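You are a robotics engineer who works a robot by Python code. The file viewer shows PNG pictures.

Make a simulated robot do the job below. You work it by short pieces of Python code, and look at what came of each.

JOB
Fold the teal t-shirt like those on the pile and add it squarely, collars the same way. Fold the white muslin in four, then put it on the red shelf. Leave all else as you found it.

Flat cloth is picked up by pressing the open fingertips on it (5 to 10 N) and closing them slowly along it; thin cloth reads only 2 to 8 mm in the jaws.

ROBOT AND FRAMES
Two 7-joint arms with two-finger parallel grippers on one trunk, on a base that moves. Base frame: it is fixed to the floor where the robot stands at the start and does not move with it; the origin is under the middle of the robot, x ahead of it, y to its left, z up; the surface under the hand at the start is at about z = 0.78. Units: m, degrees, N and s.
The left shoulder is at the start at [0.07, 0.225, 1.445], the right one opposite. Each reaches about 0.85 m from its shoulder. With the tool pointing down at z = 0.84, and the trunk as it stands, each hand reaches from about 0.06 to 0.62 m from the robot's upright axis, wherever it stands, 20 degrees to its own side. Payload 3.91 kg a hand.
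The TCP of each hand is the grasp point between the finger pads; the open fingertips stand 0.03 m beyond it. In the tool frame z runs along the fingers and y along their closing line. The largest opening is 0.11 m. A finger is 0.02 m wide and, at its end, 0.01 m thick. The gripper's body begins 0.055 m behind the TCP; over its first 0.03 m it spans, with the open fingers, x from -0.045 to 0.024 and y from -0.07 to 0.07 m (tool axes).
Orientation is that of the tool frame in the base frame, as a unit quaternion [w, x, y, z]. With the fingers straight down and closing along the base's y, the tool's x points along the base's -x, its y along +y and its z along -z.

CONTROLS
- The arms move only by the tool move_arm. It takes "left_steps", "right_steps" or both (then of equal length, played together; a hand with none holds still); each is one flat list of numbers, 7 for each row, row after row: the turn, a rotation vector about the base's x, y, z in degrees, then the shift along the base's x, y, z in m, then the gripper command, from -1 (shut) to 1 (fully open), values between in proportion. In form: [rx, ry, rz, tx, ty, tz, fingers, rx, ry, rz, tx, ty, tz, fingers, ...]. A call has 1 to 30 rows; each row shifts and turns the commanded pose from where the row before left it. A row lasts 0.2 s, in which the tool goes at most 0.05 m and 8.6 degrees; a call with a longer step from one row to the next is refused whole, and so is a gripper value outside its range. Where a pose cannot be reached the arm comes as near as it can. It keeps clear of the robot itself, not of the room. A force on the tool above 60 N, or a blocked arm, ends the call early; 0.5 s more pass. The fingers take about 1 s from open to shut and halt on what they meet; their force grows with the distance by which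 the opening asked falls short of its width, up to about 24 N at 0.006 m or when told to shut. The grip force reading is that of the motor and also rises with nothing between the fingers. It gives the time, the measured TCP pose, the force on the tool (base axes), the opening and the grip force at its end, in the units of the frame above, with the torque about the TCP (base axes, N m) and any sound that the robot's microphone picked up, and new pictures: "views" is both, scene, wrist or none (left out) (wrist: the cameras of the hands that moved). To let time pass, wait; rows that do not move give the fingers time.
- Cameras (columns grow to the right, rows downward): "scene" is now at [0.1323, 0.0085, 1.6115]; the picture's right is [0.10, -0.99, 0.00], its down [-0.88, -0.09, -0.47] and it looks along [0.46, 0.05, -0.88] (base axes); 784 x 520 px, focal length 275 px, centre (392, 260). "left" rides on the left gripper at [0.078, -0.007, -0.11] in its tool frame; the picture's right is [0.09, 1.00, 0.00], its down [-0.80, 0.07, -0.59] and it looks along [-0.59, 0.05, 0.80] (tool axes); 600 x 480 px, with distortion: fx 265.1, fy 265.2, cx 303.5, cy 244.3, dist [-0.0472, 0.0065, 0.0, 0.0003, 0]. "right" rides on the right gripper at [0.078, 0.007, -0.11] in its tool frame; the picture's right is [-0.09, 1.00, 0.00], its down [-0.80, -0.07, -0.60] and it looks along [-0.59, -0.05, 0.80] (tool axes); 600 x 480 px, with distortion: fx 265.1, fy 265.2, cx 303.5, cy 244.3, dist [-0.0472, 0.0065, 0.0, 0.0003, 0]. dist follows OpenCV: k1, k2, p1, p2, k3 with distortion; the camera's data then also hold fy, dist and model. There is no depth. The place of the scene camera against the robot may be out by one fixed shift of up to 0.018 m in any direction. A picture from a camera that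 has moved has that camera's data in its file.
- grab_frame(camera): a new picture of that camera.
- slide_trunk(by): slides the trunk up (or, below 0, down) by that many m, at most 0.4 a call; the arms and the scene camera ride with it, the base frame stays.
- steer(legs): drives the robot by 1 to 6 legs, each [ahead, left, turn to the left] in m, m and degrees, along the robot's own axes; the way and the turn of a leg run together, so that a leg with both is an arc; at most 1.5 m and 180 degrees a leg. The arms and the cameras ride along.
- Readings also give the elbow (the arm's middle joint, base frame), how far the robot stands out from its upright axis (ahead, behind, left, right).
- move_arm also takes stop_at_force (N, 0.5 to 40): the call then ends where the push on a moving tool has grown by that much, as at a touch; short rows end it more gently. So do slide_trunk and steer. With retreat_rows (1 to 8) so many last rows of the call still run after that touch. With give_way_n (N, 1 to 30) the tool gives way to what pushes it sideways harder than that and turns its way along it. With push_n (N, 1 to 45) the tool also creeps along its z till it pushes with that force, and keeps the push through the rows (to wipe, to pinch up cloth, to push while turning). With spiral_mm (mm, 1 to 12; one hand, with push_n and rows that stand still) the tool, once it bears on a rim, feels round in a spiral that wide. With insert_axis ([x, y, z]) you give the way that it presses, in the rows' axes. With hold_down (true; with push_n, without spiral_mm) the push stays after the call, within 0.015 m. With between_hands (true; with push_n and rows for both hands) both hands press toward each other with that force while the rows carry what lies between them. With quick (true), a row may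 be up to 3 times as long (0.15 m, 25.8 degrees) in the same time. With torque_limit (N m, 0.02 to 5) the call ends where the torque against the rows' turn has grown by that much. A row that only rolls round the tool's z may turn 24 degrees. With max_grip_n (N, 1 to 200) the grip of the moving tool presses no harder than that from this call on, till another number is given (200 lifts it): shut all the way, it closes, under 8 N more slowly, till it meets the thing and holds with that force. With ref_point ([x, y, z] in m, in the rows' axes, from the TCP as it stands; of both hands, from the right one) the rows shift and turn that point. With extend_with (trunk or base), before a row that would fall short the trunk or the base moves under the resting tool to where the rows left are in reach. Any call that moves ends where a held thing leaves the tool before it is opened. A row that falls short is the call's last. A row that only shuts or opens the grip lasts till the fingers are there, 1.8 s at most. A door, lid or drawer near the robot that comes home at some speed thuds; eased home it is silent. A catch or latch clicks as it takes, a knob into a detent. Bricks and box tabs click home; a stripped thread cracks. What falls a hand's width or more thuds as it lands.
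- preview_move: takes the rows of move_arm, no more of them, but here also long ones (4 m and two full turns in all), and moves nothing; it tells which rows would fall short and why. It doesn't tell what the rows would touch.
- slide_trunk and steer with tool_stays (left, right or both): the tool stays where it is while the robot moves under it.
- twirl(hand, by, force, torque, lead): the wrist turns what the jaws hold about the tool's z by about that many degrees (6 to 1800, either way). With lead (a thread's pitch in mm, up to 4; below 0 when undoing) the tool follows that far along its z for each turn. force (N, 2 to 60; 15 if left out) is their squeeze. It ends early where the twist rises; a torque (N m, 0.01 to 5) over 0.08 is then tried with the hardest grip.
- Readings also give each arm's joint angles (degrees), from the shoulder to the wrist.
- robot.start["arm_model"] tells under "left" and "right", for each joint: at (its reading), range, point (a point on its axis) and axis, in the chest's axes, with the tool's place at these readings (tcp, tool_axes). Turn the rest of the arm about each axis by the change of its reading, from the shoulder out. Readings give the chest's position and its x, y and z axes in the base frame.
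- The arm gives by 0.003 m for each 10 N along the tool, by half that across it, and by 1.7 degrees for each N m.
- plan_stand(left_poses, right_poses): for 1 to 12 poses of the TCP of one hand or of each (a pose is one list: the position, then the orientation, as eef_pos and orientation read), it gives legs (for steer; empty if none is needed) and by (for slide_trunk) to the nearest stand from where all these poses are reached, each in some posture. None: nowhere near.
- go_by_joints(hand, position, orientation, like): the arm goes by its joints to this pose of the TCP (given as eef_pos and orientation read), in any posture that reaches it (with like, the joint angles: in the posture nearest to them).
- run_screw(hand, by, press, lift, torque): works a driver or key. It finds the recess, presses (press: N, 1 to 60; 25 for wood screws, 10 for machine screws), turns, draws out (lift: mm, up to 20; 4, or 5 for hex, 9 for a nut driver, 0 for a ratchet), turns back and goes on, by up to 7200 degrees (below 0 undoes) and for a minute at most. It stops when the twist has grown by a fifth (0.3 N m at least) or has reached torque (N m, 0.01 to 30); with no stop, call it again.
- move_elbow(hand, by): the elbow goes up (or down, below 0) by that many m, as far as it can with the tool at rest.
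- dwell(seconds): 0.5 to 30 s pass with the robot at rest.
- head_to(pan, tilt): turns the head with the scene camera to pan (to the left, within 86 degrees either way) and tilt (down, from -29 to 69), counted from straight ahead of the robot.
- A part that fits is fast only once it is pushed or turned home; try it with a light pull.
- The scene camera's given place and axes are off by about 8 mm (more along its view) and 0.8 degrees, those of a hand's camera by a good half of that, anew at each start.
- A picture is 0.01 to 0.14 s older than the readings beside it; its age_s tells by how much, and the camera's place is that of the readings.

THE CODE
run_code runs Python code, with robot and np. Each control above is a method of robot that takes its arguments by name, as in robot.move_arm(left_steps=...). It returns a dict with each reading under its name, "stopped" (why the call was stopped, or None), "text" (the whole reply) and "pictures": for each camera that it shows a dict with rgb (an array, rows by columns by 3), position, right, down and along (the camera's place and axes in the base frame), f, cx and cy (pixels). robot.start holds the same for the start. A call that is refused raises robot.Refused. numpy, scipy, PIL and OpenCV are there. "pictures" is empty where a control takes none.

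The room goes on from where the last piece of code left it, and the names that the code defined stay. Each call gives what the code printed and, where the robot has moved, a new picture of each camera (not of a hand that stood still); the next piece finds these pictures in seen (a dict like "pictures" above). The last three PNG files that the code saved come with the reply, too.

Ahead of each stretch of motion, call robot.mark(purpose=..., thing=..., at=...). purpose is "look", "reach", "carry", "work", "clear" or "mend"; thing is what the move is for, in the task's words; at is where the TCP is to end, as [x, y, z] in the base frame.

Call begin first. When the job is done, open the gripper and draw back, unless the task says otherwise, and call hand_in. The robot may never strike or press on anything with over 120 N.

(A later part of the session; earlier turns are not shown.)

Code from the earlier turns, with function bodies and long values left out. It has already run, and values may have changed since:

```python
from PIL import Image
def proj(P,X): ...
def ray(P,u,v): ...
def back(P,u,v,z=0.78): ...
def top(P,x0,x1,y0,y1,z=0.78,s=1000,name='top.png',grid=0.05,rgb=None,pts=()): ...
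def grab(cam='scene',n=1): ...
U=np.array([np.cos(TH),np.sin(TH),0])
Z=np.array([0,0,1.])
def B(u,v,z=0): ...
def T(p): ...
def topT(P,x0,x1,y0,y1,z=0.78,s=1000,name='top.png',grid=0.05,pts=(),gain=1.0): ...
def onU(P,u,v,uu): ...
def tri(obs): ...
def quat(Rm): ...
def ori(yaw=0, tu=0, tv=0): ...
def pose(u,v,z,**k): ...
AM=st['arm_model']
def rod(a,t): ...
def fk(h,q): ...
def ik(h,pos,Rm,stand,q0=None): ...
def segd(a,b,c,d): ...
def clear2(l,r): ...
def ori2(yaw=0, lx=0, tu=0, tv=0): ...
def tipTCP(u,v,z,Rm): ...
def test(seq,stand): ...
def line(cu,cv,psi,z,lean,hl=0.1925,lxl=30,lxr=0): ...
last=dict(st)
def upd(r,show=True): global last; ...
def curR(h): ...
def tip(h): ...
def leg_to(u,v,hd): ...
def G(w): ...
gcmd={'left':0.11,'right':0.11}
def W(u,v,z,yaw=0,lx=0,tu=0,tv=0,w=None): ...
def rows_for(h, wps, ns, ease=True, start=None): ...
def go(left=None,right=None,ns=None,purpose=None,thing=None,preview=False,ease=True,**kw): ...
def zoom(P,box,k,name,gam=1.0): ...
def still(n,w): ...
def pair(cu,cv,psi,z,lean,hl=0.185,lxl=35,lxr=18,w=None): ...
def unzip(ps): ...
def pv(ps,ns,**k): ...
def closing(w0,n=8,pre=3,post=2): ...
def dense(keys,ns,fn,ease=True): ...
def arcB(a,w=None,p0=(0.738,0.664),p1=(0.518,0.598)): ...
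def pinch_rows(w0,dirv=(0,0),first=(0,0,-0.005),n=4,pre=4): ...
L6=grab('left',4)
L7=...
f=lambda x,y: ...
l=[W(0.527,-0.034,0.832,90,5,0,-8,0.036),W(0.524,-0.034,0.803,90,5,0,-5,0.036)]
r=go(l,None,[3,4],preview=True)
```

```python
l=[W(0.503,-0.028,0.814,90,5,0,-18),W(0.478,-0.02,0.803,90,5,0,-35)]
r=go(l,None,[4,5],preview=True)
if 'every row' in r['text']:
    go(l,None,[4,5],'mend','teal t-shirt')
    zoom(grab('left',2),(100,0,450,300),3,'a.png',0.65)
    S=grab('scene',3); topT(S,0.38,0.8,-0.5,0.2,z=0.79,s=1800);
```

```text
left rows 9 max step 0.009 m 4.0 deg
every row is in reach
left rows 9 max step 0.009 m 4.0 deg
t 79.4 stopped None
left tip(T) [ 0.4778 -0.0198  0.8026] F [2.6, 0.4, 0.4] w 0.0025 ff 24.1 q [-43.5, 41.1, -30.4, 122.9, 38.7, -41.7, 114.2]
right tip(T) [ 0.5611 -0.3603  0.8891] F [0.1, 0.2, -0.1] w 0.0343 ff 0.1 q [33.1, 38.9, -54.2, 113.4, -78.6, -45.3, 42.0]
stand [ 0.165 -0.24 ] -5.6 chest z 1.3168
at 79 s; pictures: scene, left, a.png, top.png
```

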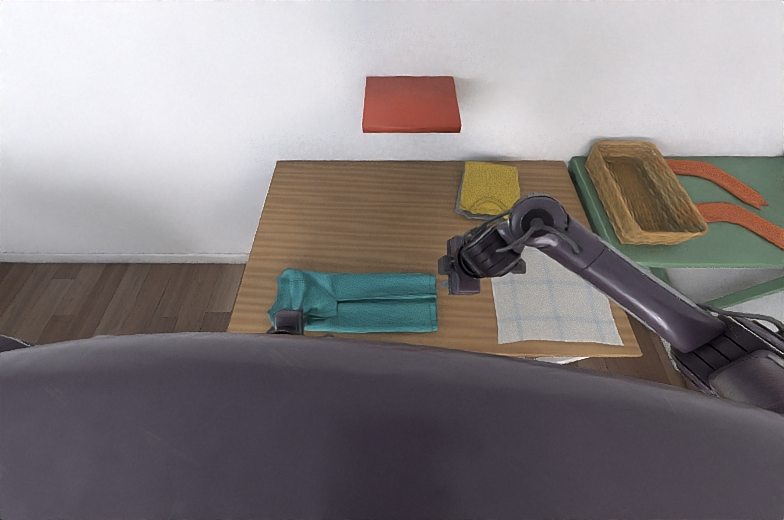

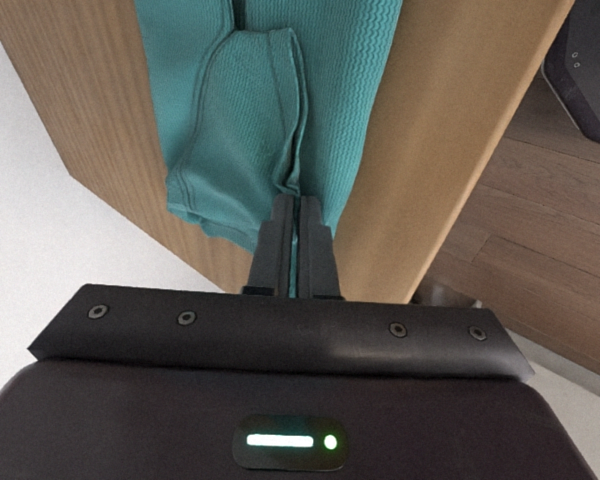

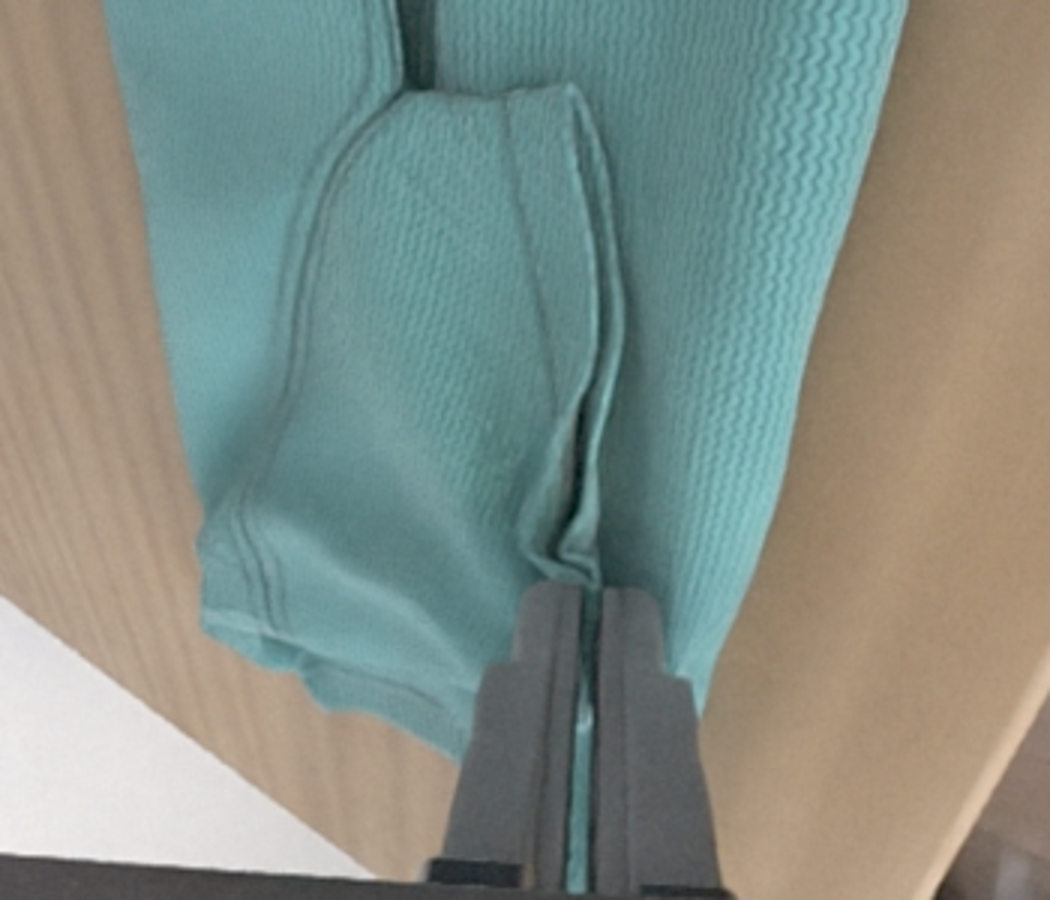

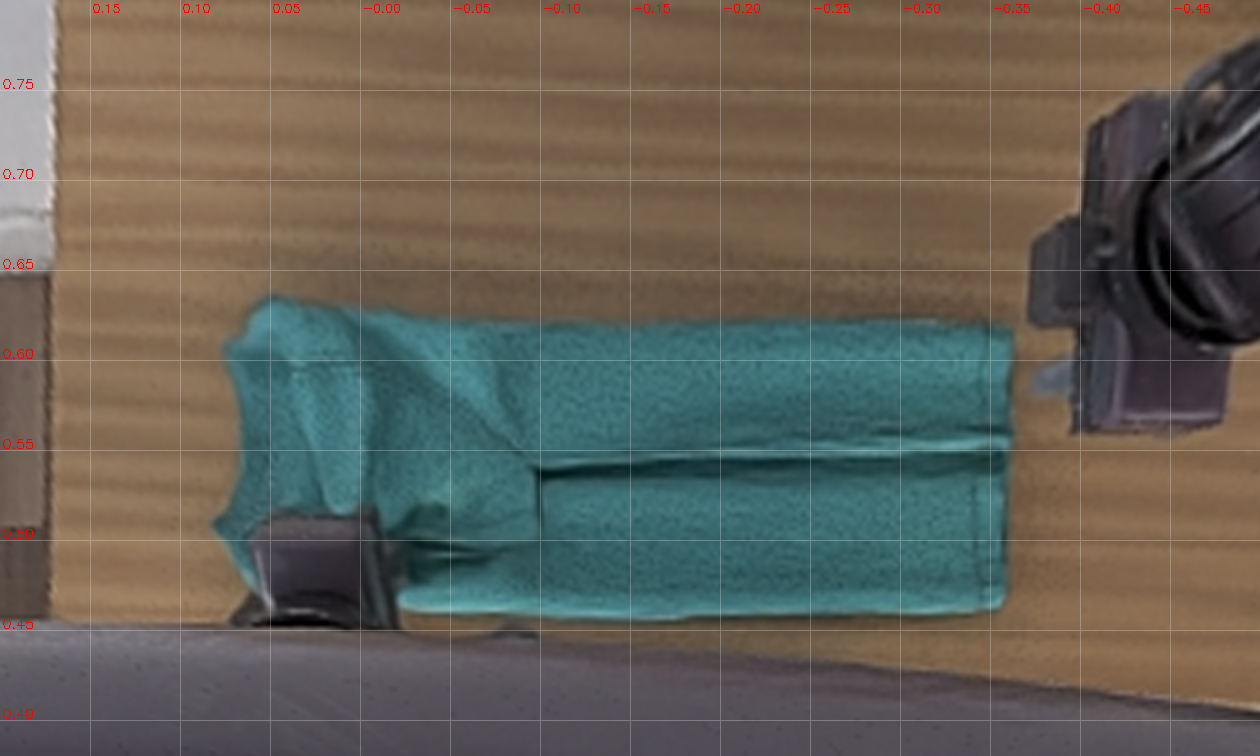

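```python
l=[W(0.474,-0.02,0.81,90,5,0,-35,0.024),W(0.455,-0.02,0.83,90,5,0,-33,0.03),W(0.465,-0.04,0.875,70,10,0,-22)]
r=go(l,None,[4,3,5],preview=True)
if 'every row' in r['text']:
    go(l,None,[4,3,5],'clear','teal t-shirt')
def stand_now():
    x,y,a=last['robot x, y, heading']; p=T([x,y,0]); return (p[0],p[1],a-21.2,last['chest position'][2])
def virt(w,stand):
    s0=stand_now(); d=np.radians(s0[2]-stand[2]); Rz=rod(Z,d)
    p=Rz@(w['p']-np.array([stand[0],stand[1],stand[3]]))+np.array([s0[0],s0[1],s0[3]])
    return dict(p=p,R=Rz@w['R'],w=w['w'])
def pvv(seq,n=380):
    # seq: (left, right, stand) one long row each
    l=[virt(a,s) for a,b,s in seq]; r_=[virt(b,s) for a,b,s in seq]; a={}
    for h,w in (('left',l),('right',r_)): a[h+'_steps']=[float(x) for x in rows_for(h,w,[1]*len(w),ease=False)[0].ravel()]
    t=robot.preview_move(**a)['text']; print('\n'.join(x[:n] for x in t.split('\n'))); return 'every row' in t
def hf(v,z,tu,ry=0,lxl=25,lxr=0,w=None): return W(0.474,v,z+0.003,0,lxl,tu,0,w),W(0.595,v,z,ry,lxr,tu,0,w)
for (u0,v0,hd,zc,step) in [(0.09,-0.33,15,1.315,0.24),(0.10,-0.33,25,1.315,0.24),(0.09,-0.30,10,1.315,0.24)]:
  for ry,lxr in ((0,0),(180,0)):
    A=(u0,v0,hd,zc); Bb=(u0,v0+step,hd,zc); k=dict(ry=ry,lxr=lxr)
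    seq=[hf(-0.35,0.89,0,**k)+(A,),hf(-0.35,0.783,0,**k)+(A,),hf(-0.30,0.88,0,**k)+(A,),hf(-0.26,0.94,-10,**k)+(A,),hf(0.02,0.88,-25,**k)+(Bb,),hf(0.046,0.80,-35,**k)+(Bb,),hf(0.07,0.85,-20,**k)+(Bb,),hf(0.065,0.783,0,**k)+(Bb,)]
    print(A,step,ry); pvv(seq,170)
```

```text
left rows 12 max step 0.013 m 5.2 deg
every row is in reach
left rows 12 max step 0.013 m 5.2 deg
t 82.4 stopped None
left tip(T) [ 0.4654 -0.0404  0.8749] F [1.1, 2.3, -1.5] w 0.0305 ff 0.1 q [-30.3, 31.6, -44.0, 135.0, 83.4, -62.0, 45.9]
right tip(T) [ 0.561  -0.3603  0.8892] F [0.0, 0.0, -0.8] w 0.0343 ff 0.1 q [33.2, 38.9, -54.2, 113.6, -79.0, -45.2, 42.3]
stand [ 0.165 -0.24 ] -5.7 chest z 1.3156
(0.09, -0.33, 15, 1.315) 0.24 0
left hand would fall short: row 1, 2 (row 1: the arm would meet the robot's body; short by 0.31 m and 81.0 degrees; another posture of the arm reaches the last pose; with
right hand would fall short: row 5, 6, 7, 8 (row 5: the arm would meet the robot's body; short by 0.016 m and 3.0 degrees; another posture of the arm reaches the last pos
(0.09, -0.33, 15, 1.315) 0.24 180
left hand would fall short: row 1, 2 (row 1: the arm would meet the robot's body; short by 0.309 m and 80.0 degrees; another posture of the arm reaches the last pose; wit
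right hand would fall short: row 5, 6, 7, 8 (row 5: the arm would meet the robot's body; short by 0.016 m and 3.0 degrees; another posture of the arm reaches the last pos
(0.1, -0.33, 25, 1.315) 0.24 0
left hand would fall short: row 1, 2 (row 1: the arm would meet the robot's body; short by 0.355 m and 90.0 degrees; another posture of the arm reaches the last pose; wit
right hand would fall short: row 4, 5, 6, 7 (row 4: joint 5, 7 at its end (1 is at the shoulder); short by 0.033 m and 4.0 degrees; another posture of the arm reaches the
(0.1, -0.33, 25, 1.315) 0.24 180
left hand would fall short: row 1, 2 (row 1: the arm would meet the robot's body; short by 0.355 m and 89.0 degrees; another posture of the arm reaches the last pose; wit
right hand would fall short: row 6, 7 (row 6: joint 3 at its end (1 is at the shoulder); short by 0.054 m and 6.0 degrees; another posture of the arm reaches the last pos
(0.09, -0.3, 10, 1.315) 0.24 0
left hand would fall short: row 1, 2 (row 1: the arm would meet the robot's body; short by 0.312 m and 76.0 degrees; another posture of the arm reaches the last pose; wit
right hand would fall short: row 5, 6, 7, 8 (row 5: joint 5 at its end (1 is at the shoulder); short by 0.018 m and 4.0 degrees; another posture of the arm reaches the la
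(0.09, -0.3, 10, 1.315) 0.24 180
left hand would fall short: row 1, 2 (row 1: the arm would meet the robot's body; short by 0.313 m and 78.0 degrees; another posture of the arm reaches the last pose; wit
right hand would fall short: row 5, 6, 7, 8 (row 5: the arm can't take that pose from this posture; short by 0.02 m and 4.0 degrees; another posture of the arm reaches th
at 82 s; pictures: scene, left
```

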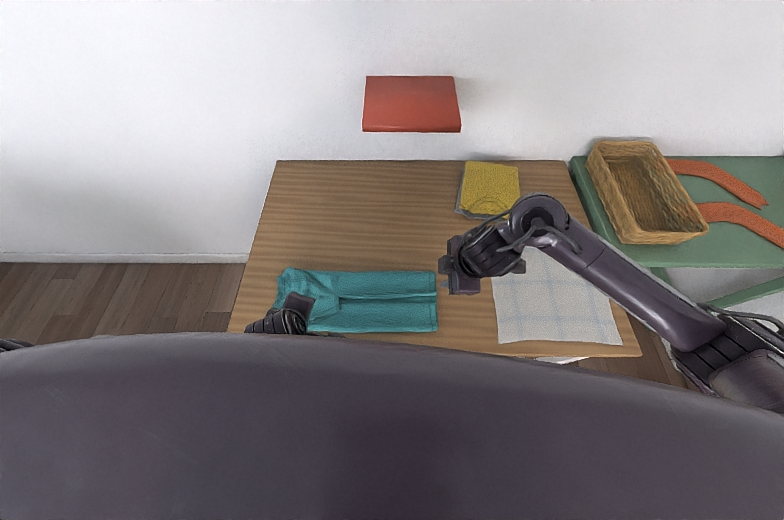

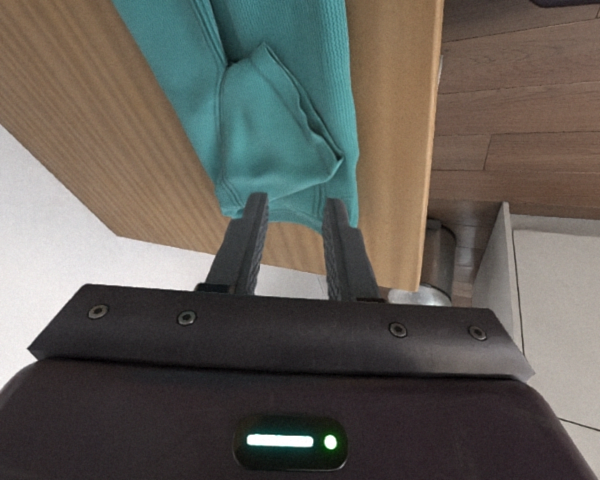

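```python
def camd(h,q):
    x,Rx,p=fk(h,q); c=x+Rx@np.array([0.085,0,-0.11]); t=np.linspace(0,1,20)[:,None]
    return np.linalg.norm(p[3]+(p[4]-p[3])*t-c,axis=1).min()
print(camd('left',[0.3,0.3,0.4,93.9,3.5,-94,-3.9]),camd('right',[5.5,-4,-11.4,94.2,-15.3,-100.7,26.8]))
def ikw(h,w,stand,q0=None):
    q,e,p=ik(h,B(*w['p'])-0.03*w['R'][:,2],w['R'],stand,q0)
    cam=T(B(*w['p'])+w['R']@np.array([0.085,0,-0.14]))
    return q,e,p,cam
def evalseq(seq,verbose=False):
    q={'left':None,'right':None}; worst=[0,9,9]
    for a,b,s in seq:
        pp={};cc={};out=[]
        for h,w in (('left',a),('right',b)):
            q[h],e,pp[h],cc[h]=ikw(h,w,s,q[h]); worst[0]=max(worst[0],e); worst[2]=min(worst[2],camd(h,q[h]))
            out.append('%s e%.3f %s cam%.3f'%(h[0],e,q[h].round().astype(int),camd(h,q[h])))
        l,r_=pp['left'],pp['right']
        c=min(segd(l[i],l[i+1],r_[j],r_[j+1]) for i in range(3) for j in range(3))
        worst[1]=min(worst[1],c)
        if verbose: print(*out,'clr %.2f'%c)
    return np.round(worst,3)
def seqA(u0,v0,hd,zc,step,ry=0,lxl=25,lxr=0,te=-35):
    A=(u0,v0,hd,zc); Bb=(u0,v0+step,hd,zc); k=dict(ry=ry,lxr=lxr,lxl=lxl)
    return [hf(-0.35,0.783,0,**k)+(A,),hf(-0.30,0.88,0,**k)+(A,),hf(-0.26,0.94,-10,**k)+(A,),hf(0.02,0.88,-25,**k)+(Bb,),hf(0.046,0.80,te,**k)+(Bb,),hf(0.065,0.783,0,**k)+(Bb,)]
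for a in [(0.06,-0.36,0,1.315,0.3),(0.06,-0.38,15,1.315,0.3),(0.08,-0.40,30,1.315,0.3)]:
    print(a); evalseq(seqA(*a),True)
```

```text
0.0751379452869886 0.0739679202435741
(0.06, -0.36, 0, 1.315, 0.3)
l e0.000 [ 14  22 -64  97   3 -73  63] cam0.131 r e0.000 [ 28 -13 -23  52  -4 -83  30] cam0.099 clr 0.11
l e0.000 [  3  25 -46 117  -3 -84  53] cam0.113 r e0.000 [ 31 -17 -26  61  -2 -96  33] cam0.085 clr 0.11
l e0.000 [-17   5 -19 129   1 -85  20] cam0.091 r e0.015 [  39  -20  -40   58   12 -105   30] cam0.074 clr 0.13
l e0.000 [-10  24 -15 118 -52 -52  87] cam0.162 r e0.026 [  42  -20  -46   45   -4 -101   47] cam0.092 clr 0.16
l e0.000 [-11  36 -23 104 -35 -24  83] cam0.172 r e0.074 [ 40 -20 -55  37  -9 -90  58] cam0.112 clr 0.17
l e0.000 [ -8  27 -37 107   4 -65  41] cam0.125 r e0.019 [ 44 -20 -36  28 -31 -67  69] cam0.140 clr 0.18
(0.06, -0.38, 15, 1.315, 0.3)
l e0.000 [ 16  11 -67  89   3 -70  51] cam0.126 r e0.000 [ 18  -4 -13  69  -2 -88  31] cam0.094 clr 0.11
l e0.000 [  9  14 -52 108  -2 -83  41] cam0.106 r e0.000 [  23   -8  -18   77    1 -101   34] cam0.081 clr 0.12
l e0.000 [ -8  -1 -27 120   0 -87  13] cam0.087 r e0.000 [  35  -11  -27   68    1 -111   42] cam0.078 clr 0.15
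l e0.000 [-14 -20  -2 109 -43 -74  28] cam0.108 r e0.000 [  41  -11  -37   49   -2 -108   49] cam0.088 clr 0.16
l e0.000 [  1  20 -24  92 -50 -31  71] cam0.166 r e0.031 [ 48 -20 -43  20  -7 -91  59] cam0.112 clr 0.18
l e0.000 [  1  17 -43  98  -1 -65  33] cam0.121 r e0.000 [ 32 -13 -21  46  -4 -81  44] cam0.110 clr 0.15
(0.08, -0.4, 30, 1.315, 0.3)
l e0.000 [ 15   4 -71  84   2 -67  41] cam0.122 r e0.000 [  5   0  -2  86   0 -91  32] cam0.091 clr 0.11
l e0.000 [ 10   7 -57 103  -2 -81  32] cam0.102 r e0.000 [  12   -1   -8   93    3 -105   35] cam0.078 clr 0.13
l e0.000 [ -5  -7 -35 113  -1 -87   5] cam0.085 r e0.021 [  22    0  -18   88    0 -112   46] cam0.081 clr 0.16
l e0.000 [-10 -20 -10 101 -49 -76  29] cam0.107 r e0.018 [  28    3  -28   71    0 -112   52] cam0.086 clr 0.17
l e0.000 [  4   2 -17  82 -61 -43  55] cam0.152 r e0.000 [  43   -9  -35   29   -3 -101   60] cam0.103 clr 0.18
l e0.000 [  3   8 -47  92  -1 -64  20] cam0.117 r e0.000 [ 19  -4 -13  68  -2 -88  45] cam0.104 clr 0.15
at 82 s; pictures: none, as the robot has not moved
```

```python
import itertools,time
def seqA(u0,v0,hd,zc,step=0.3,ry=0,lxl=25,lxr=0,te=-33):
    A=(u0,v0,hd,zc); Bb=(u0,v0+step,hd,zc); k=dict(ry=ry,lxr=lxr,lxl=lxl)
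    return [hf(-0.35,0.783,5,**k)+(A,),hf(-0.302,0.885,0,**k)+(A,),hf(0.046,0.80,te,**k)+(Bb,),hf(0.065,0.783,-8,**k)+(Bb,)]
def marg(seq):
    q={'left':None,'right':None}; E=0; m=99; cl=9; cd=9; ch=9
    for a,b,s in seq:
        pp={}
        for h,w in (('left',a),('right',b)):
            q[h],e,pp[h],_=ikw(h,w,s,q[h]); E=max(E,e); rg=np.array(AM[h]['range']); mm=np.minimum(q[h]-rg[:,0],rg[:,1]-q[h]); mm[3]-=15; m=min(m,mm.min()); cd=min(cd,camd(h,q[h]))
        l,r_=pp['left'],pp['right']; cl=min(cl,min(segd(l[i],l[i+1],r_[j],r_[j+1]) for i in range(3) for j in range(3)))
    return round(E,3),round(m),round(cl,3),round(cd,3)
t=time.time()
for u0,hd,v0 in itertools.product((0.08,0.13),(15,25,35),(-0.34,-0.40,-0.46)):
    print(u0,hd,v0,marg(seqA(u0,v0,hd,1.315,0.3,lxl=30)))
print(time.time()-t)
```

```text
0.08 15 -0.34 (np.float64(0.0), 5, np.float64(0.092), np.float64(0.074))
0.08 15 -0.4 (np.float64(0.031), 3, np.float64(0.119), np.float64(0.082))
0.08 15 -0.46 (np.float64(0.067), 3, np.float64(0.144), np.float64(0.09))
0.08 25 -0.34 (np.float64(0.0), 9, np.float64(0.084), np.float64(0.07))
0.08 25 -0.4 (np.float64(0.0), -2, np.float64(0.113), np.float64(0.078))
0.08 25 -0.46 (np.float64(0.031), -2, np.float64(0.139), np.float64(0.086))
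0.08 35 -0.34 (np.float64(0.0), 5, np.float64(0.072), np.float64(0.067))
0.08 35 -0.4 (np.float64(0.0), 8, np.float64(0.103), np.float64(0.075))
0.08 35 -0.46 (np.float64(0.003), -10, np.float64(0.132), np.float64(0.082))
0.13 15 -0.34 (np.float64(0.0), 9, np.float64(0.099), np.float64(0.074))
0.13 15 -0.4 (np.float64(0.017), 3, np.float64(0.127), np.float64(0.082))
0.13 15 -0.46 (np.float64(0.055), 3, np.float64(0.151), np.float64(0.09))
0.13 25 -0.34 (np.float64(0.0), 5, np.float64(0.092), np.float64(0.072))
0.13 25 -0.4 (np.float64(0.0), 8, np.float64(0.123), np.float64(0.08))
0.13 25 -0.46 (np.float64(0.017), 3, np.float64(0.149), np.float64(0.087))
0.13 35 -0.34 (np.float64(0.006), 3, np.float64(0.082), np.float64(0.07))
0.13 35 -0.4 (np.float64(0.0), 4, np.float64(0.116), np.float64(0.078))
0.13 35 -0.46 (np.float64(0.0), 8, np.float64(0.144), np.float64(0.085))
4.995321750640869
at 82 s; pictures: none, as the robot has not moved
```

```python
evalseq(seqA(0.13,-0.42,28,1.315,0.3,lxl=28),True)
robot.mark(purpose='reach',thing='teal t-shirt',at=[float(x) for x in B(0.595,-0.35,0.81)])
lg=leg_to(0.13,-0.42,28); print(lg)
r=upd(robot.steer(legs=[lg]))
l,r_=hf(-0.35,0.83,4,lxl=28,w=0.032)
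go([l],[r_],[14],preview=True);
```

```text
l e0.000 [ 25  15 -89  95   5 -71  57] cam0.129 r e0.000 [ -2  -4  -5  93  -1 -88  33] cam0.094 clr 0.13
l e0.000 [  8  21 -61 116  -2 -79  39] cam0.109 r e0.000 [   8   -2  -17   98    3 -107   41] cam0.082 clr 0.16
l e0.000 [  9  33 -46  98 -42 -23  77] cam0.171 r e0.000 [  38  -12  -38   38   -3 -104   64] cam0.104 clr 0.20
l e0.000 [ -1  24 -44 102 -22 -53  46] cam0.140 r e0.000 [ 21  -6 -26  64  -2 -93  56] cam0.108 clr 0.19
[-0.0707115683110957, -0.17266234883687986, 33.7]
t 85.0 stopped None
left tip(T) [ 0.2685 -0.0889  0.8753] F [2.1, 2.1, -0.5] w 0.0305 ff 0.1 q [-30.5, 32.0, -43.9, 135.1, 82.9, -62.0, 46.1]
right tip(T) [ 0.5257 -0.3021  0.8892] F [-0.8, -1.4, 0.2] w 0.0343 ff 0.1 q [33.2, 38.9, -54.2, 113.6, -79.0, -45.2, 42.3]
stand [ 0.129 -0.424] 28.1 chest z 1.3156
left rows 14 max step 0.026 m 8.2 deg
right rows 14 max step 0.009 m 10.0 deg
every row is in reach
at 85 s; pictures: scene, right, left
```

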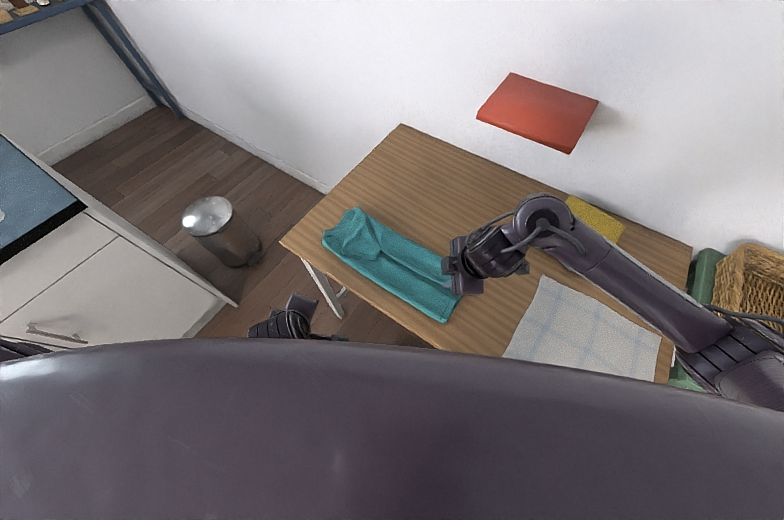

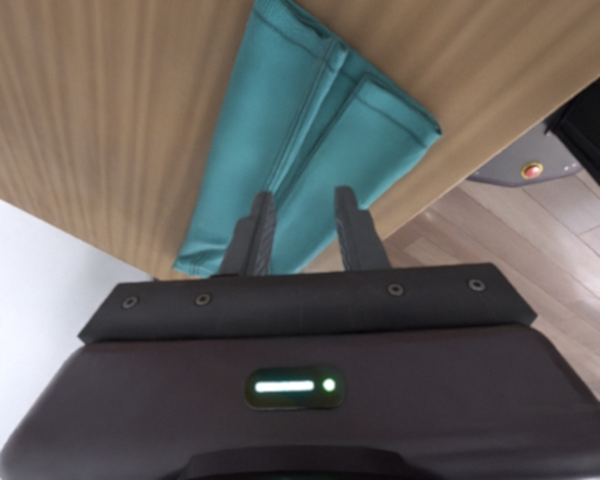

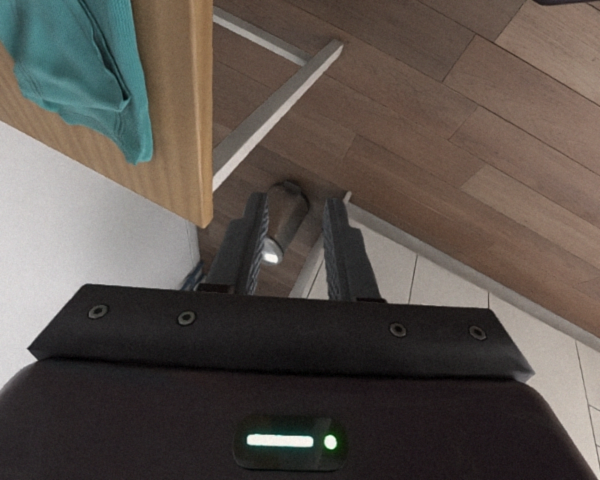

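```python
def HF(v,z,tu,w=None): return hf(v,z,tu,lxl=28,w=w)
chain=[HF(-0.35,0.83,4),HF(-0.35,0.783,4),HF(-0.302,0.885,0),HF(0.046-0.3,0.80,-33),HF(0.075-0.3,0.84,-25),HF(0.065-0.3,0.783,-8)]
pv(chain,[14,2,3,5,3,3])
S=grab('scene',3); topT(S,0.38,0.8,-0.5,0.2,z=0.79,s=1800);
```

```text
left hand would fall short: row 2, 3, 4, 5, 6, 7, 8, 9, 10, 11, 12, 21 (row 2: the arm would meet the robot's body; short by 0.017 m and 3.0 degrees; another posture of the arm reaches the last pose; with extend_with the robot looks for a place from which the rows are in reach)
right hand would fall short: row 19, 20, 21, 22, 23, 24, 25, 26, 27 (row 19: joint 5, 7 at its end (1 is at the shoulder); short by 0.01 m and 1.0 degrees; another posture of the arm reaches the last pose; with extend_with the robot looks for a place from which the rows are in reach)
at 85 s; pictures: scene, top.png
```

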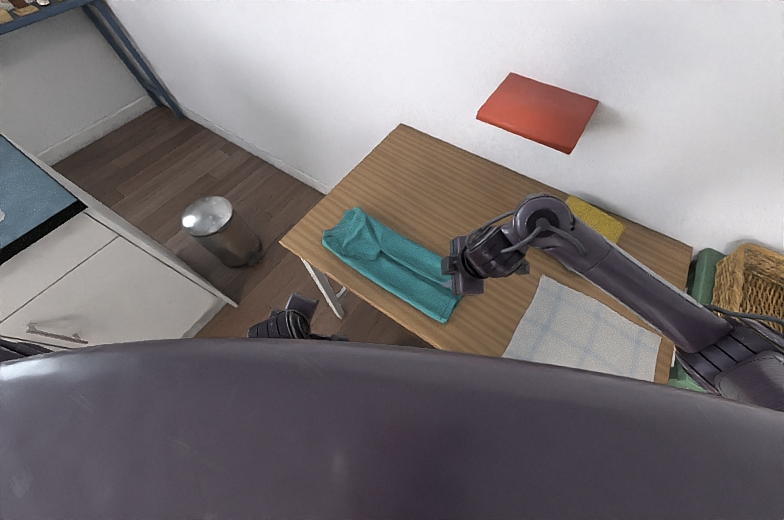

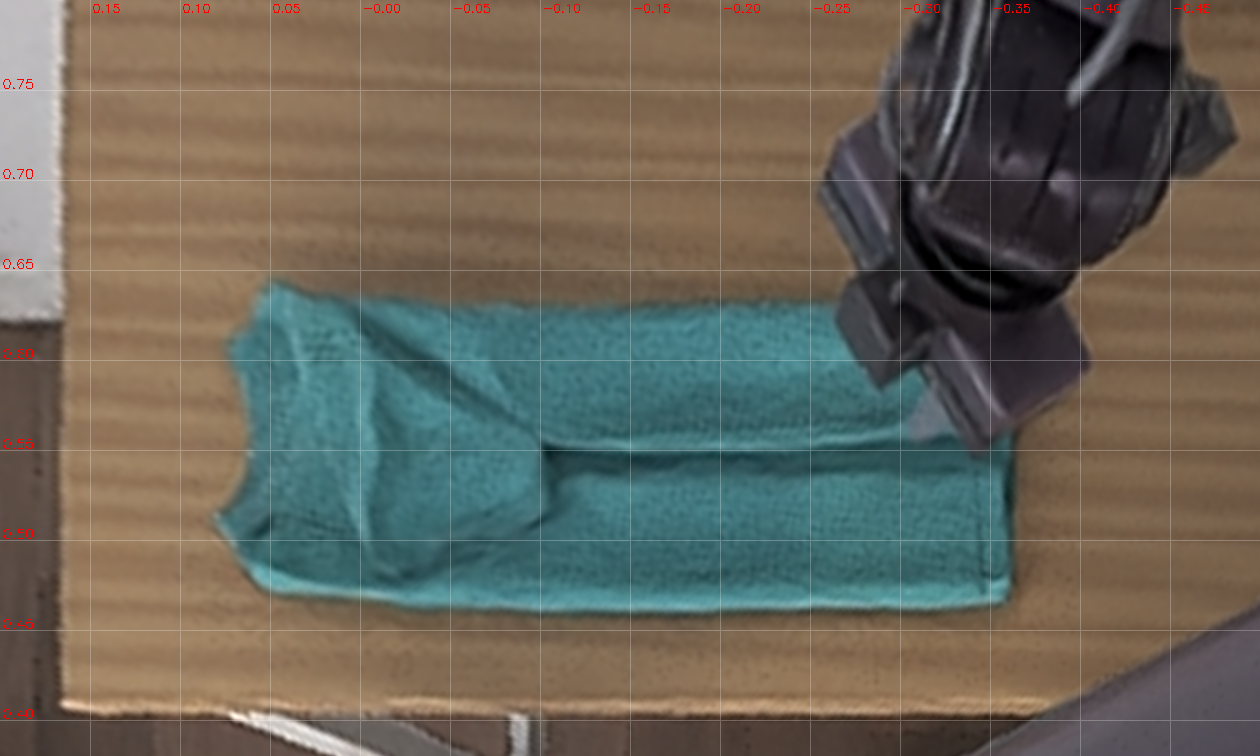

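```python
def gbj(h,w,like):
    pos=[float(x) for x in B(*w['p'])-0.03*w['R'][:,2]]
    return upd(robot.go_by_joints(hand=h,position=pos,orientation=[float(x) for x in quat(w['R'])],like=[float(x) for x in like]))
l,r_=HF(-0.35,0.855,4)
s=stand_now(); ql=ikw('left',l,s)[0]; qr=ikw('right',r_,s)[0]; print(ql.round(),qr.round())
robot.mark(purpose='reach',thing='teal t-shirt',at=[float(x) for x in B(0.595,-0.35,0.885)])
try:
    gbj('right',r_,qr)
    robot.mark(purpose='reach',thing='teal t-shirt',at=[float(x) for x in B(0.46,-0.35,0.885)])
    gbj('left',l,ql)
except robot.Refused as e: print('refused',e)
pv(chain[1:],[2,3,5,3,3])
L8=grab('left',2); R8=grab('right',2)
a=topT(L8,0.40,0.70,-0.42,-0.2,z=0.785,s=2500,name=None,gain=1.3); b=topT(R8,0.40,0.70,-0.42,-0.2,z=0.785,s=2500,name=None); Image.fromarray(np.hstack([a,b])).save('top.png')
```

```text
[ 22.  17. -80. 107.  -2. -80.  55.] [  -0.   -3.   -8.  102.    4. -100.   32.]
t 87.5 stopped None
left tip(T) [ 0.2684 -0.0884  0.8751] F [2.0, -0.4, 0.2] w 0.0305 ff 0.2 q [-30.3, 31.9, -44.0, 135.1, 83.2, -62.1, 45.8]
right tip(T) [ 0.5951 -0.3504  0.8552] F [-0.5, 1.1, -2.1] w 0.0343 ff 0.0 q [-1.5, -2.3, -7.8, 104.1, 4.8, -100.5, 31.3]
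stand [ 0.129 -0.424] 28.1 chest z 1.3151
t 90.8 stopped None
left tip(T) [ 0.4743 -0.3501  0.8578] F [0.7, 1.5, 0.5] w 0.0305 ff 0.1 q [22.8, 17.0, -81.9, 107.6, 0.7, -80.8, 54.7]
right tip(T) [ 0.5954 -0.3502  0.8547] F [-0.4, 0.2, -2.0] w 0.0343 ff 0.1 q [-1.6, -2.2, -8.0, 104.0, 4.7, -100.2, 31.4]
stand [ 0.129 -0.424] 28.1 chest z 1.3162
every row is in reach
at 91 s; pictures: scene, right, left, top.png
```

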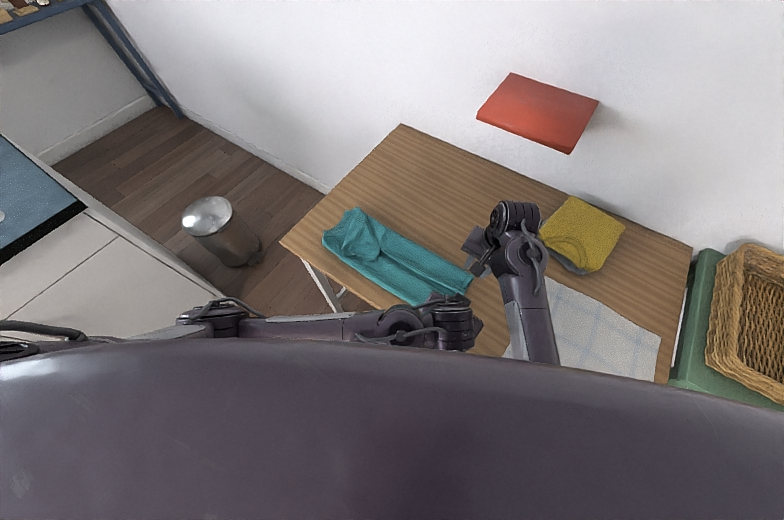

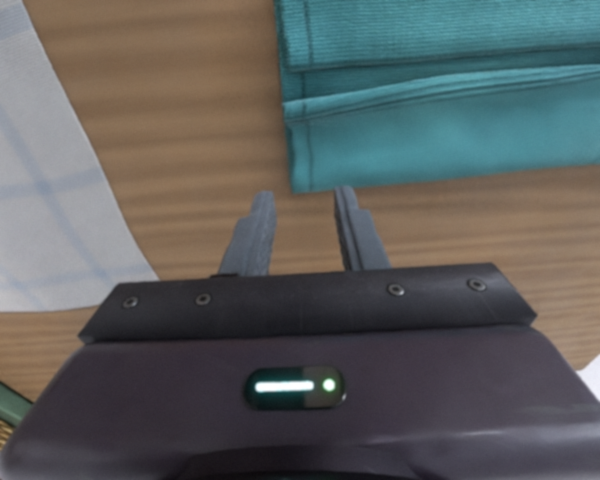

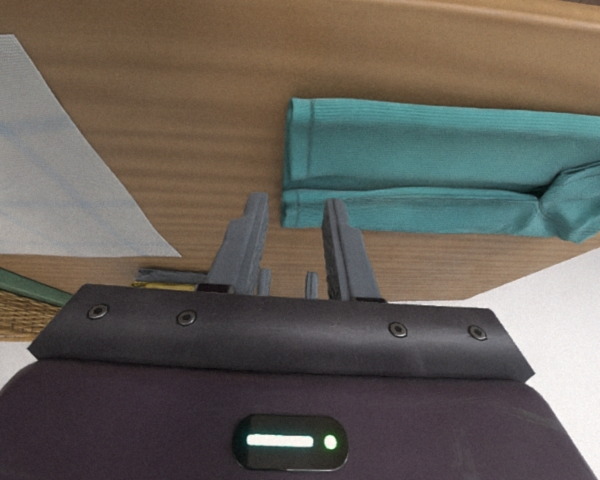

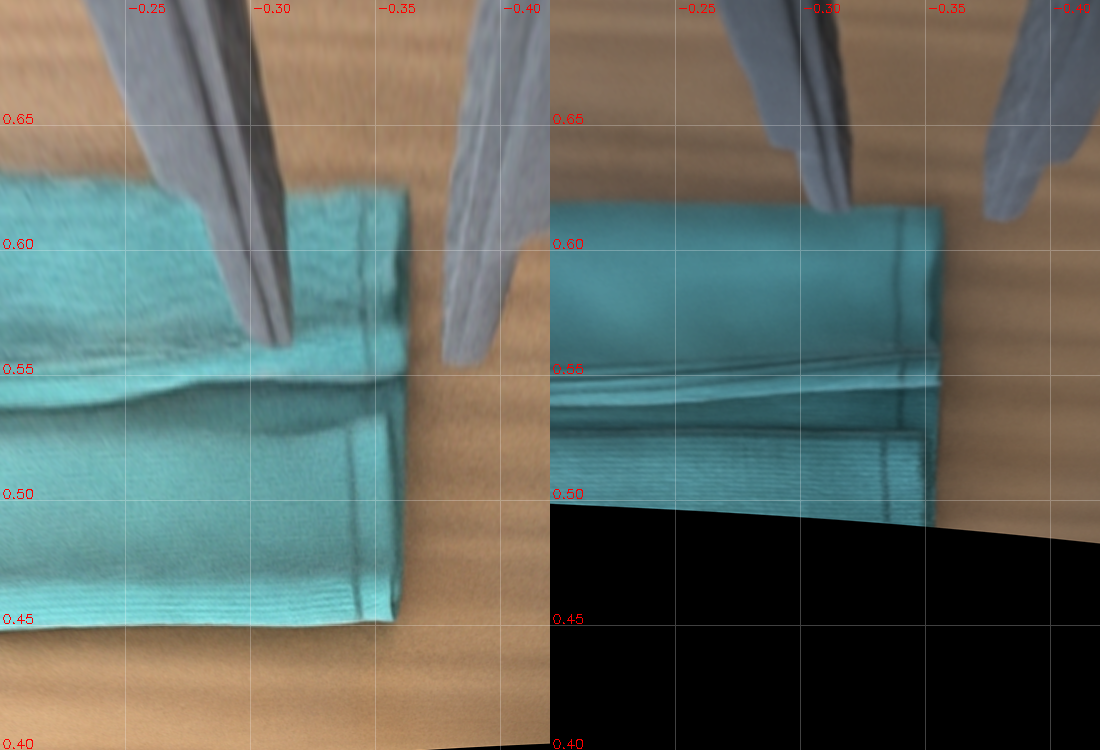

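```python
l=[W(0.477,-0.3405,0.797,0,28,4,0,0.034)]; r_=[W(0.598,-0.342,0.794,0,0,4,0,0.034)]
go(l,r_,[5],'reach','teal t-shirt')
a=Image.fromarray(grab('left',2)['rgb']).crop((200,100,420,280)).resize((880,720),Image.BICUBIC); b=Image.fromarray(grab('right',2)['rgb']).crop((200,100,420,280)).resize((880,720),Image.BICUBIC)
Image.fromarray(np.hstack([a,b])).save('a.png')
```

```text
left rows 5 max step 0.016 m 0.1 deg
right rows 5 max step 0.016 m 0.0 deg
t 92.3 stopped None
left tip(T) [ 0.4765 -0.3405  0.7977] F [1.4, 1.1, 2.4] w 0.0335 ff 0.1 q [24.5, 17.6, -87.2, 98.7, 3.8, -71.3, 56.3]
right tip(T) [ 0.5981 -0.3427  0.7938] F [-0.4, 0.6, 0.6] w 0.0343 ff 0.0 q [-1.4, -3.1, -7.6, 93.9, 4.8, -90.5, 30.9]
stand [ 0.129 -0.424] 28.1 chest z 1.3162
at 92 s; pictures: scene, right, left, a.png
```

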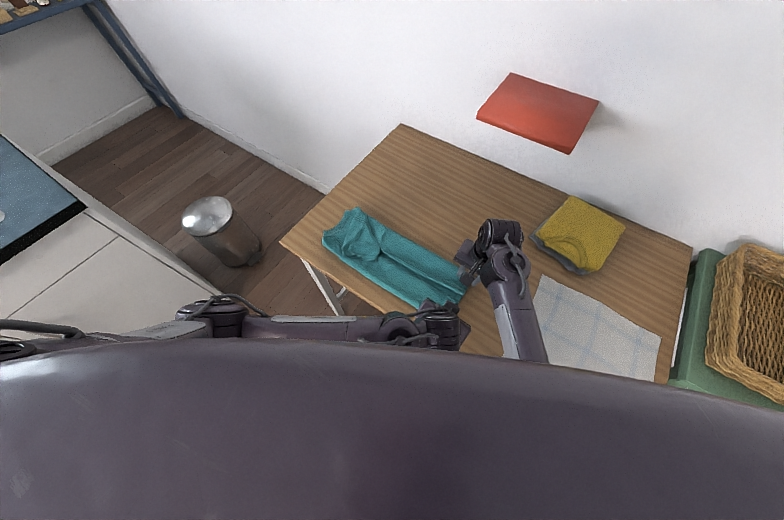

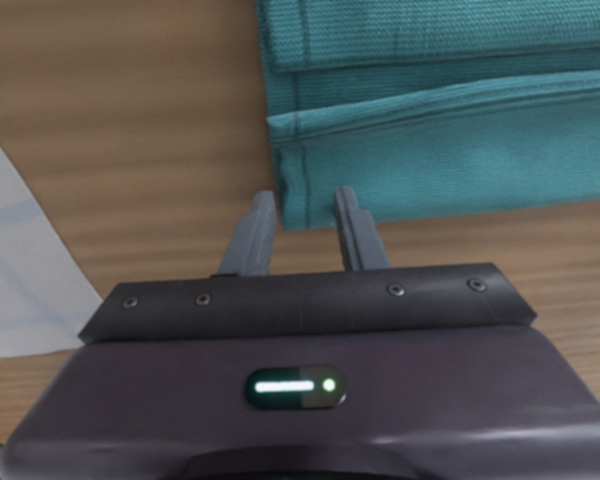

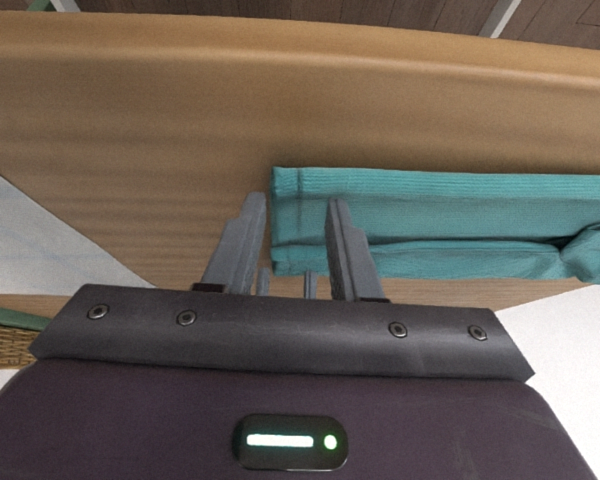

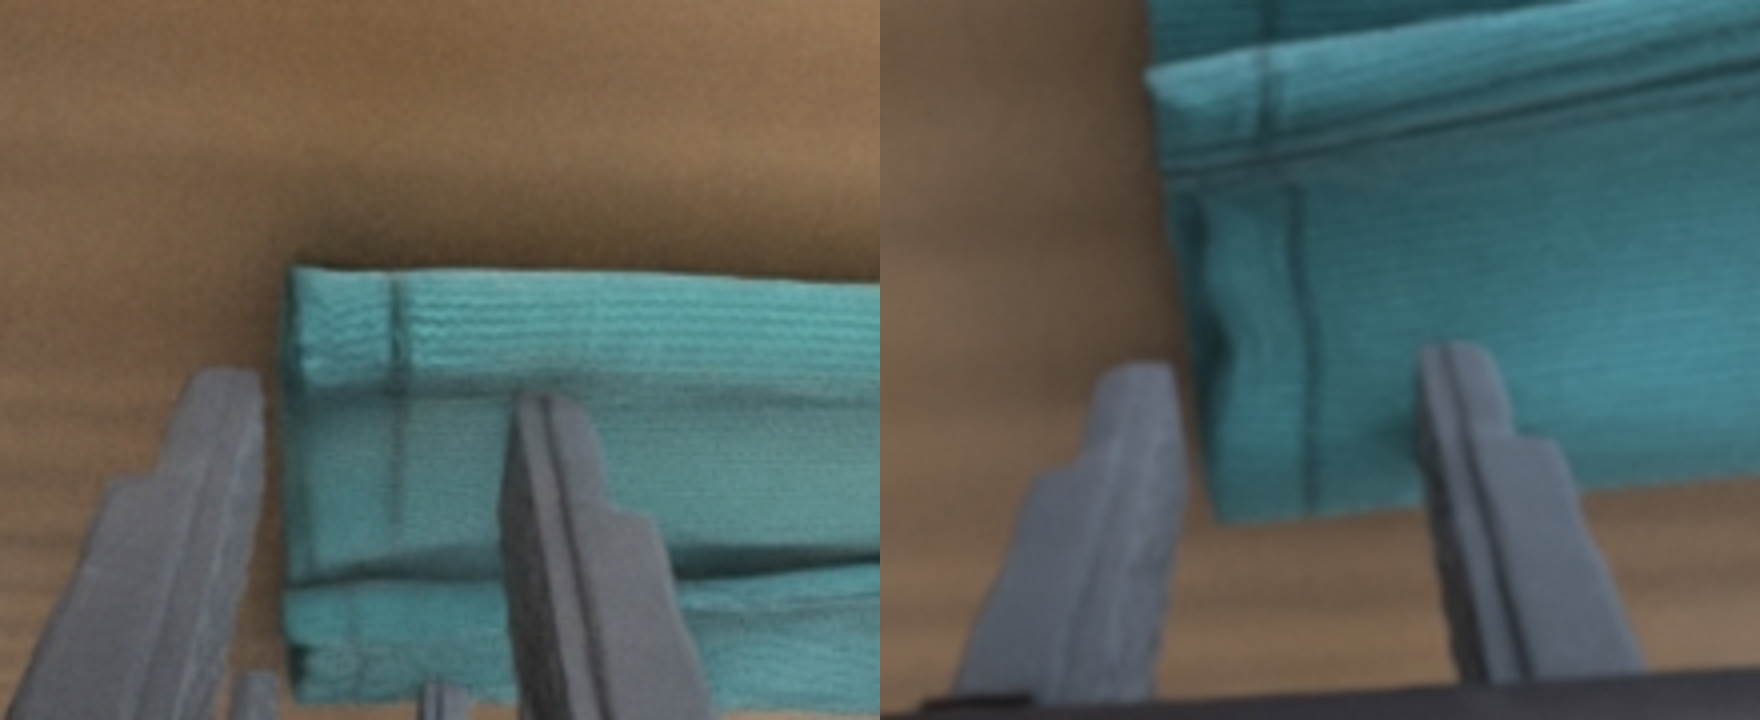

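```python
def pinch_rows(w0,dirv=(0,0),first=(0,0,-0.005),n=4,pre=4,rot=(0,0,0),post=4):
    rows=[*rot,*B(*first),G(w0)]+still(pre,w0)
    ws=np.linspace(w0,0.013,n+1); d=np.array(dirv,float)
    for a,b in zip(ws[:-1],ws[1:]): rows+=[0,0,0,*B(*(d*(a-b)/2)),G(b)]
    rows+=[0,0,0,*B(*(d*0.0045)),-1]+still(post,0)
    return [float(x) for x in rows]
def both(name='a.png',box=(150,80,450,280),k=3):
    ims=[Image.fromarray((255*(grab(c,2)['rgb']/255.)**0.75).astype(np.uint8)).crop(box).resize(((box[2]-box[0])*k,(box[3]-box[1])*k),Image.BICUBIC) for c in ('left','right')]
    Image.fromarray(np.hstack(ims)).save(name)
robot.mark(purpose='work',thing='teal t-shirt',at=[float(x) for x in B(0.598,-0.327,0.813)])
r=upd(robot.move_arm(left_steps=pinch_rows(0.034,(0,1),(0,0,-0.008),rot=U*2),right_steps=pinch_rows(0.034,(0,1),(0,0.001,-0.008),rot=U*2),push_n=8,insert_axis=[0,0,-1],max_grip_n=24)); gcmd.update(left=0,right=0)
both()
```

```text
t 95.3 stopped None
left tip(T) [ 0.4771 -0.3263  0.7868] F [2.8, -2.6, 8.7] w 0.0077 ff 13.6 q [25.6, 18.5, -88.7, 97.2, 5.0, -70.1, 55.9]
right tip(T) [ 0.5987 -0.3236  0.7843] F [-1.0, 0.5, 8.1] w 0.007 ff 19.8 q [-0.3, -5.6, -6.4, 90.6, 4.4, -87.1, 29.9]
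stand [ 0.129 -0.424] 28.1 chest z 1.3163
at 95 s; pictures: scene, right, left, a.png
```

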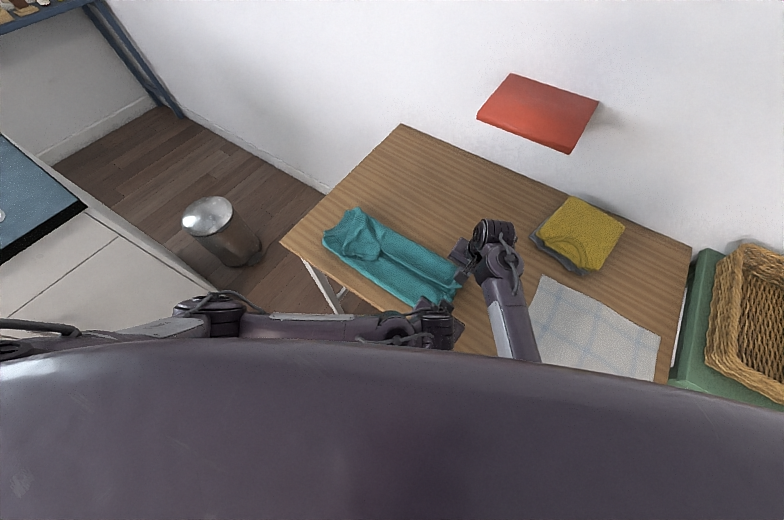

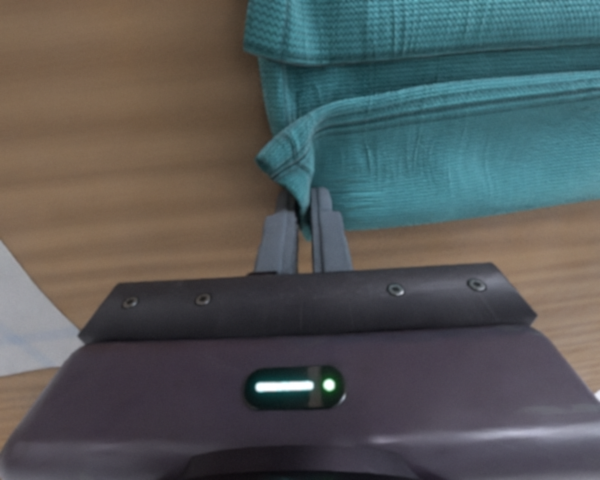

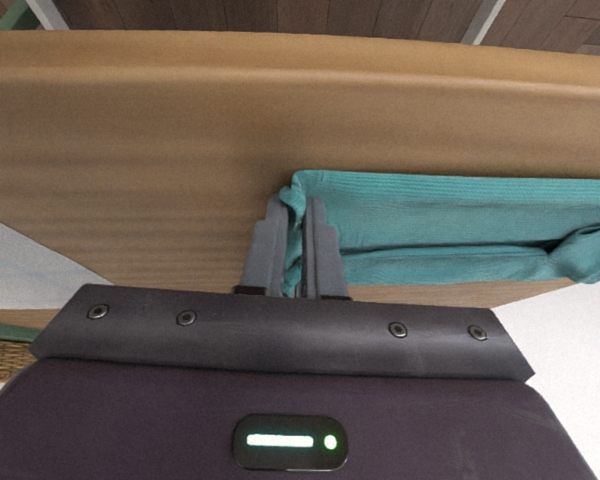

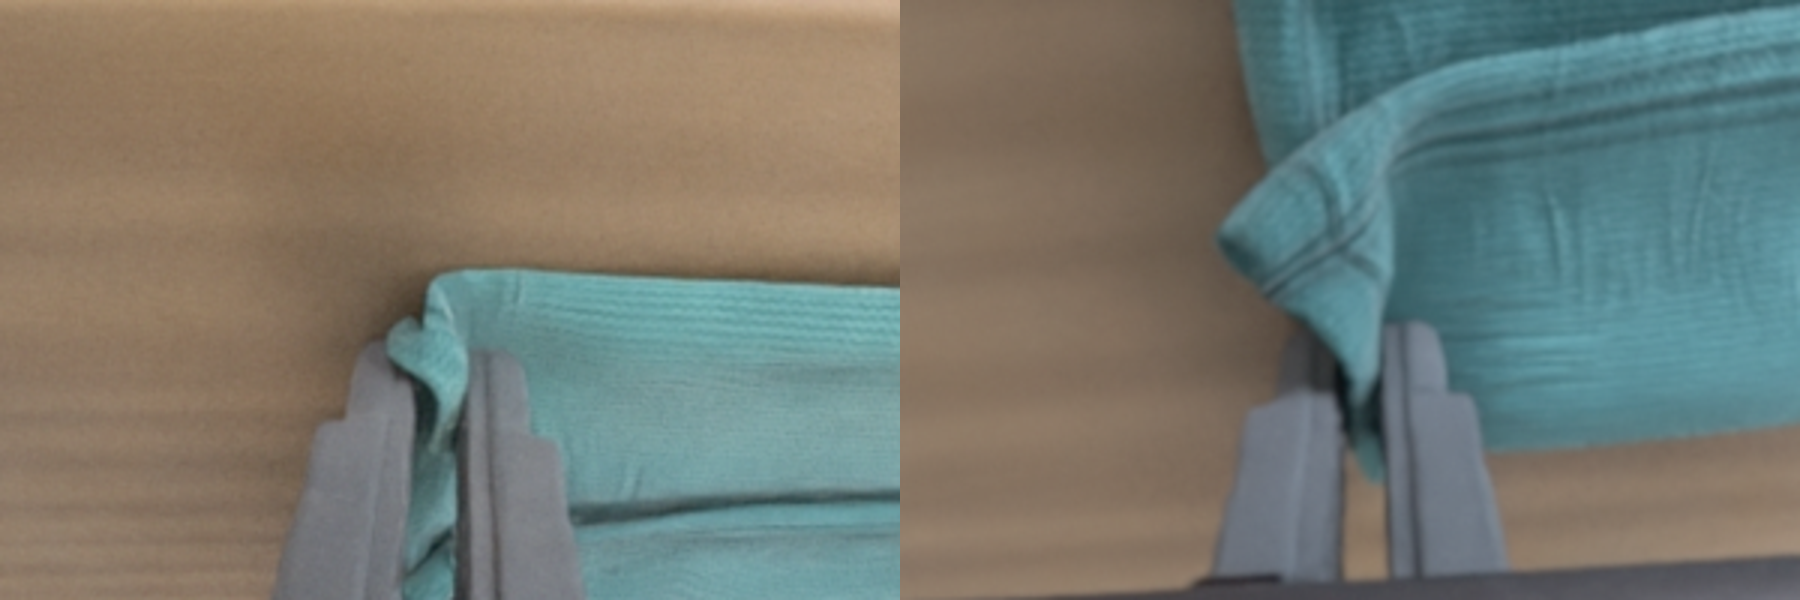

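```python
def H2(v,z,tu,du=0,w=None): return W(0.477+du,v,z+0.003,0,28,tu,0,w),W(0.5987+du,v,z,0,0,tu,0,w)
ps=[H2(-0.315,0.835,4),H2(-0.29,0.89,-2)]
if pv(ps+[H2(-0.265,0.84,-22,0.008),H2(-0.255,0.812,-35,0.008)],[4,5,5,5]):
    go(*unzip(ps),[4,5],'work','teal t-shirt')
```

```text
every row is in reach
left rows 9 max step 0.016 m 1.4 deg
right rows 9 max step 0.015 m 1.4 deg
t 97.6 stopped None
left tip(T) [ 0.4763 -0.2884  0.8893] F [1.2, 2.3, -1.1] w 0.0063 ff 10.1 q [3.8, 20.5, -53.2, 117.4, -14.5, -76.9, 44.8]
right tip(T) [ 0.5977 -0.2915  0.8855] F [-0.6, -1.1, 0.2] w 0.0067 ff 19.0 q [11.1, 0.0, -21.0, 95.8, 8.1, -108.0, 41.5]
stand [ 0.129 -0.424] 28.1 chest z 1.3162
at 98 s; pictures: scene, right, left
```

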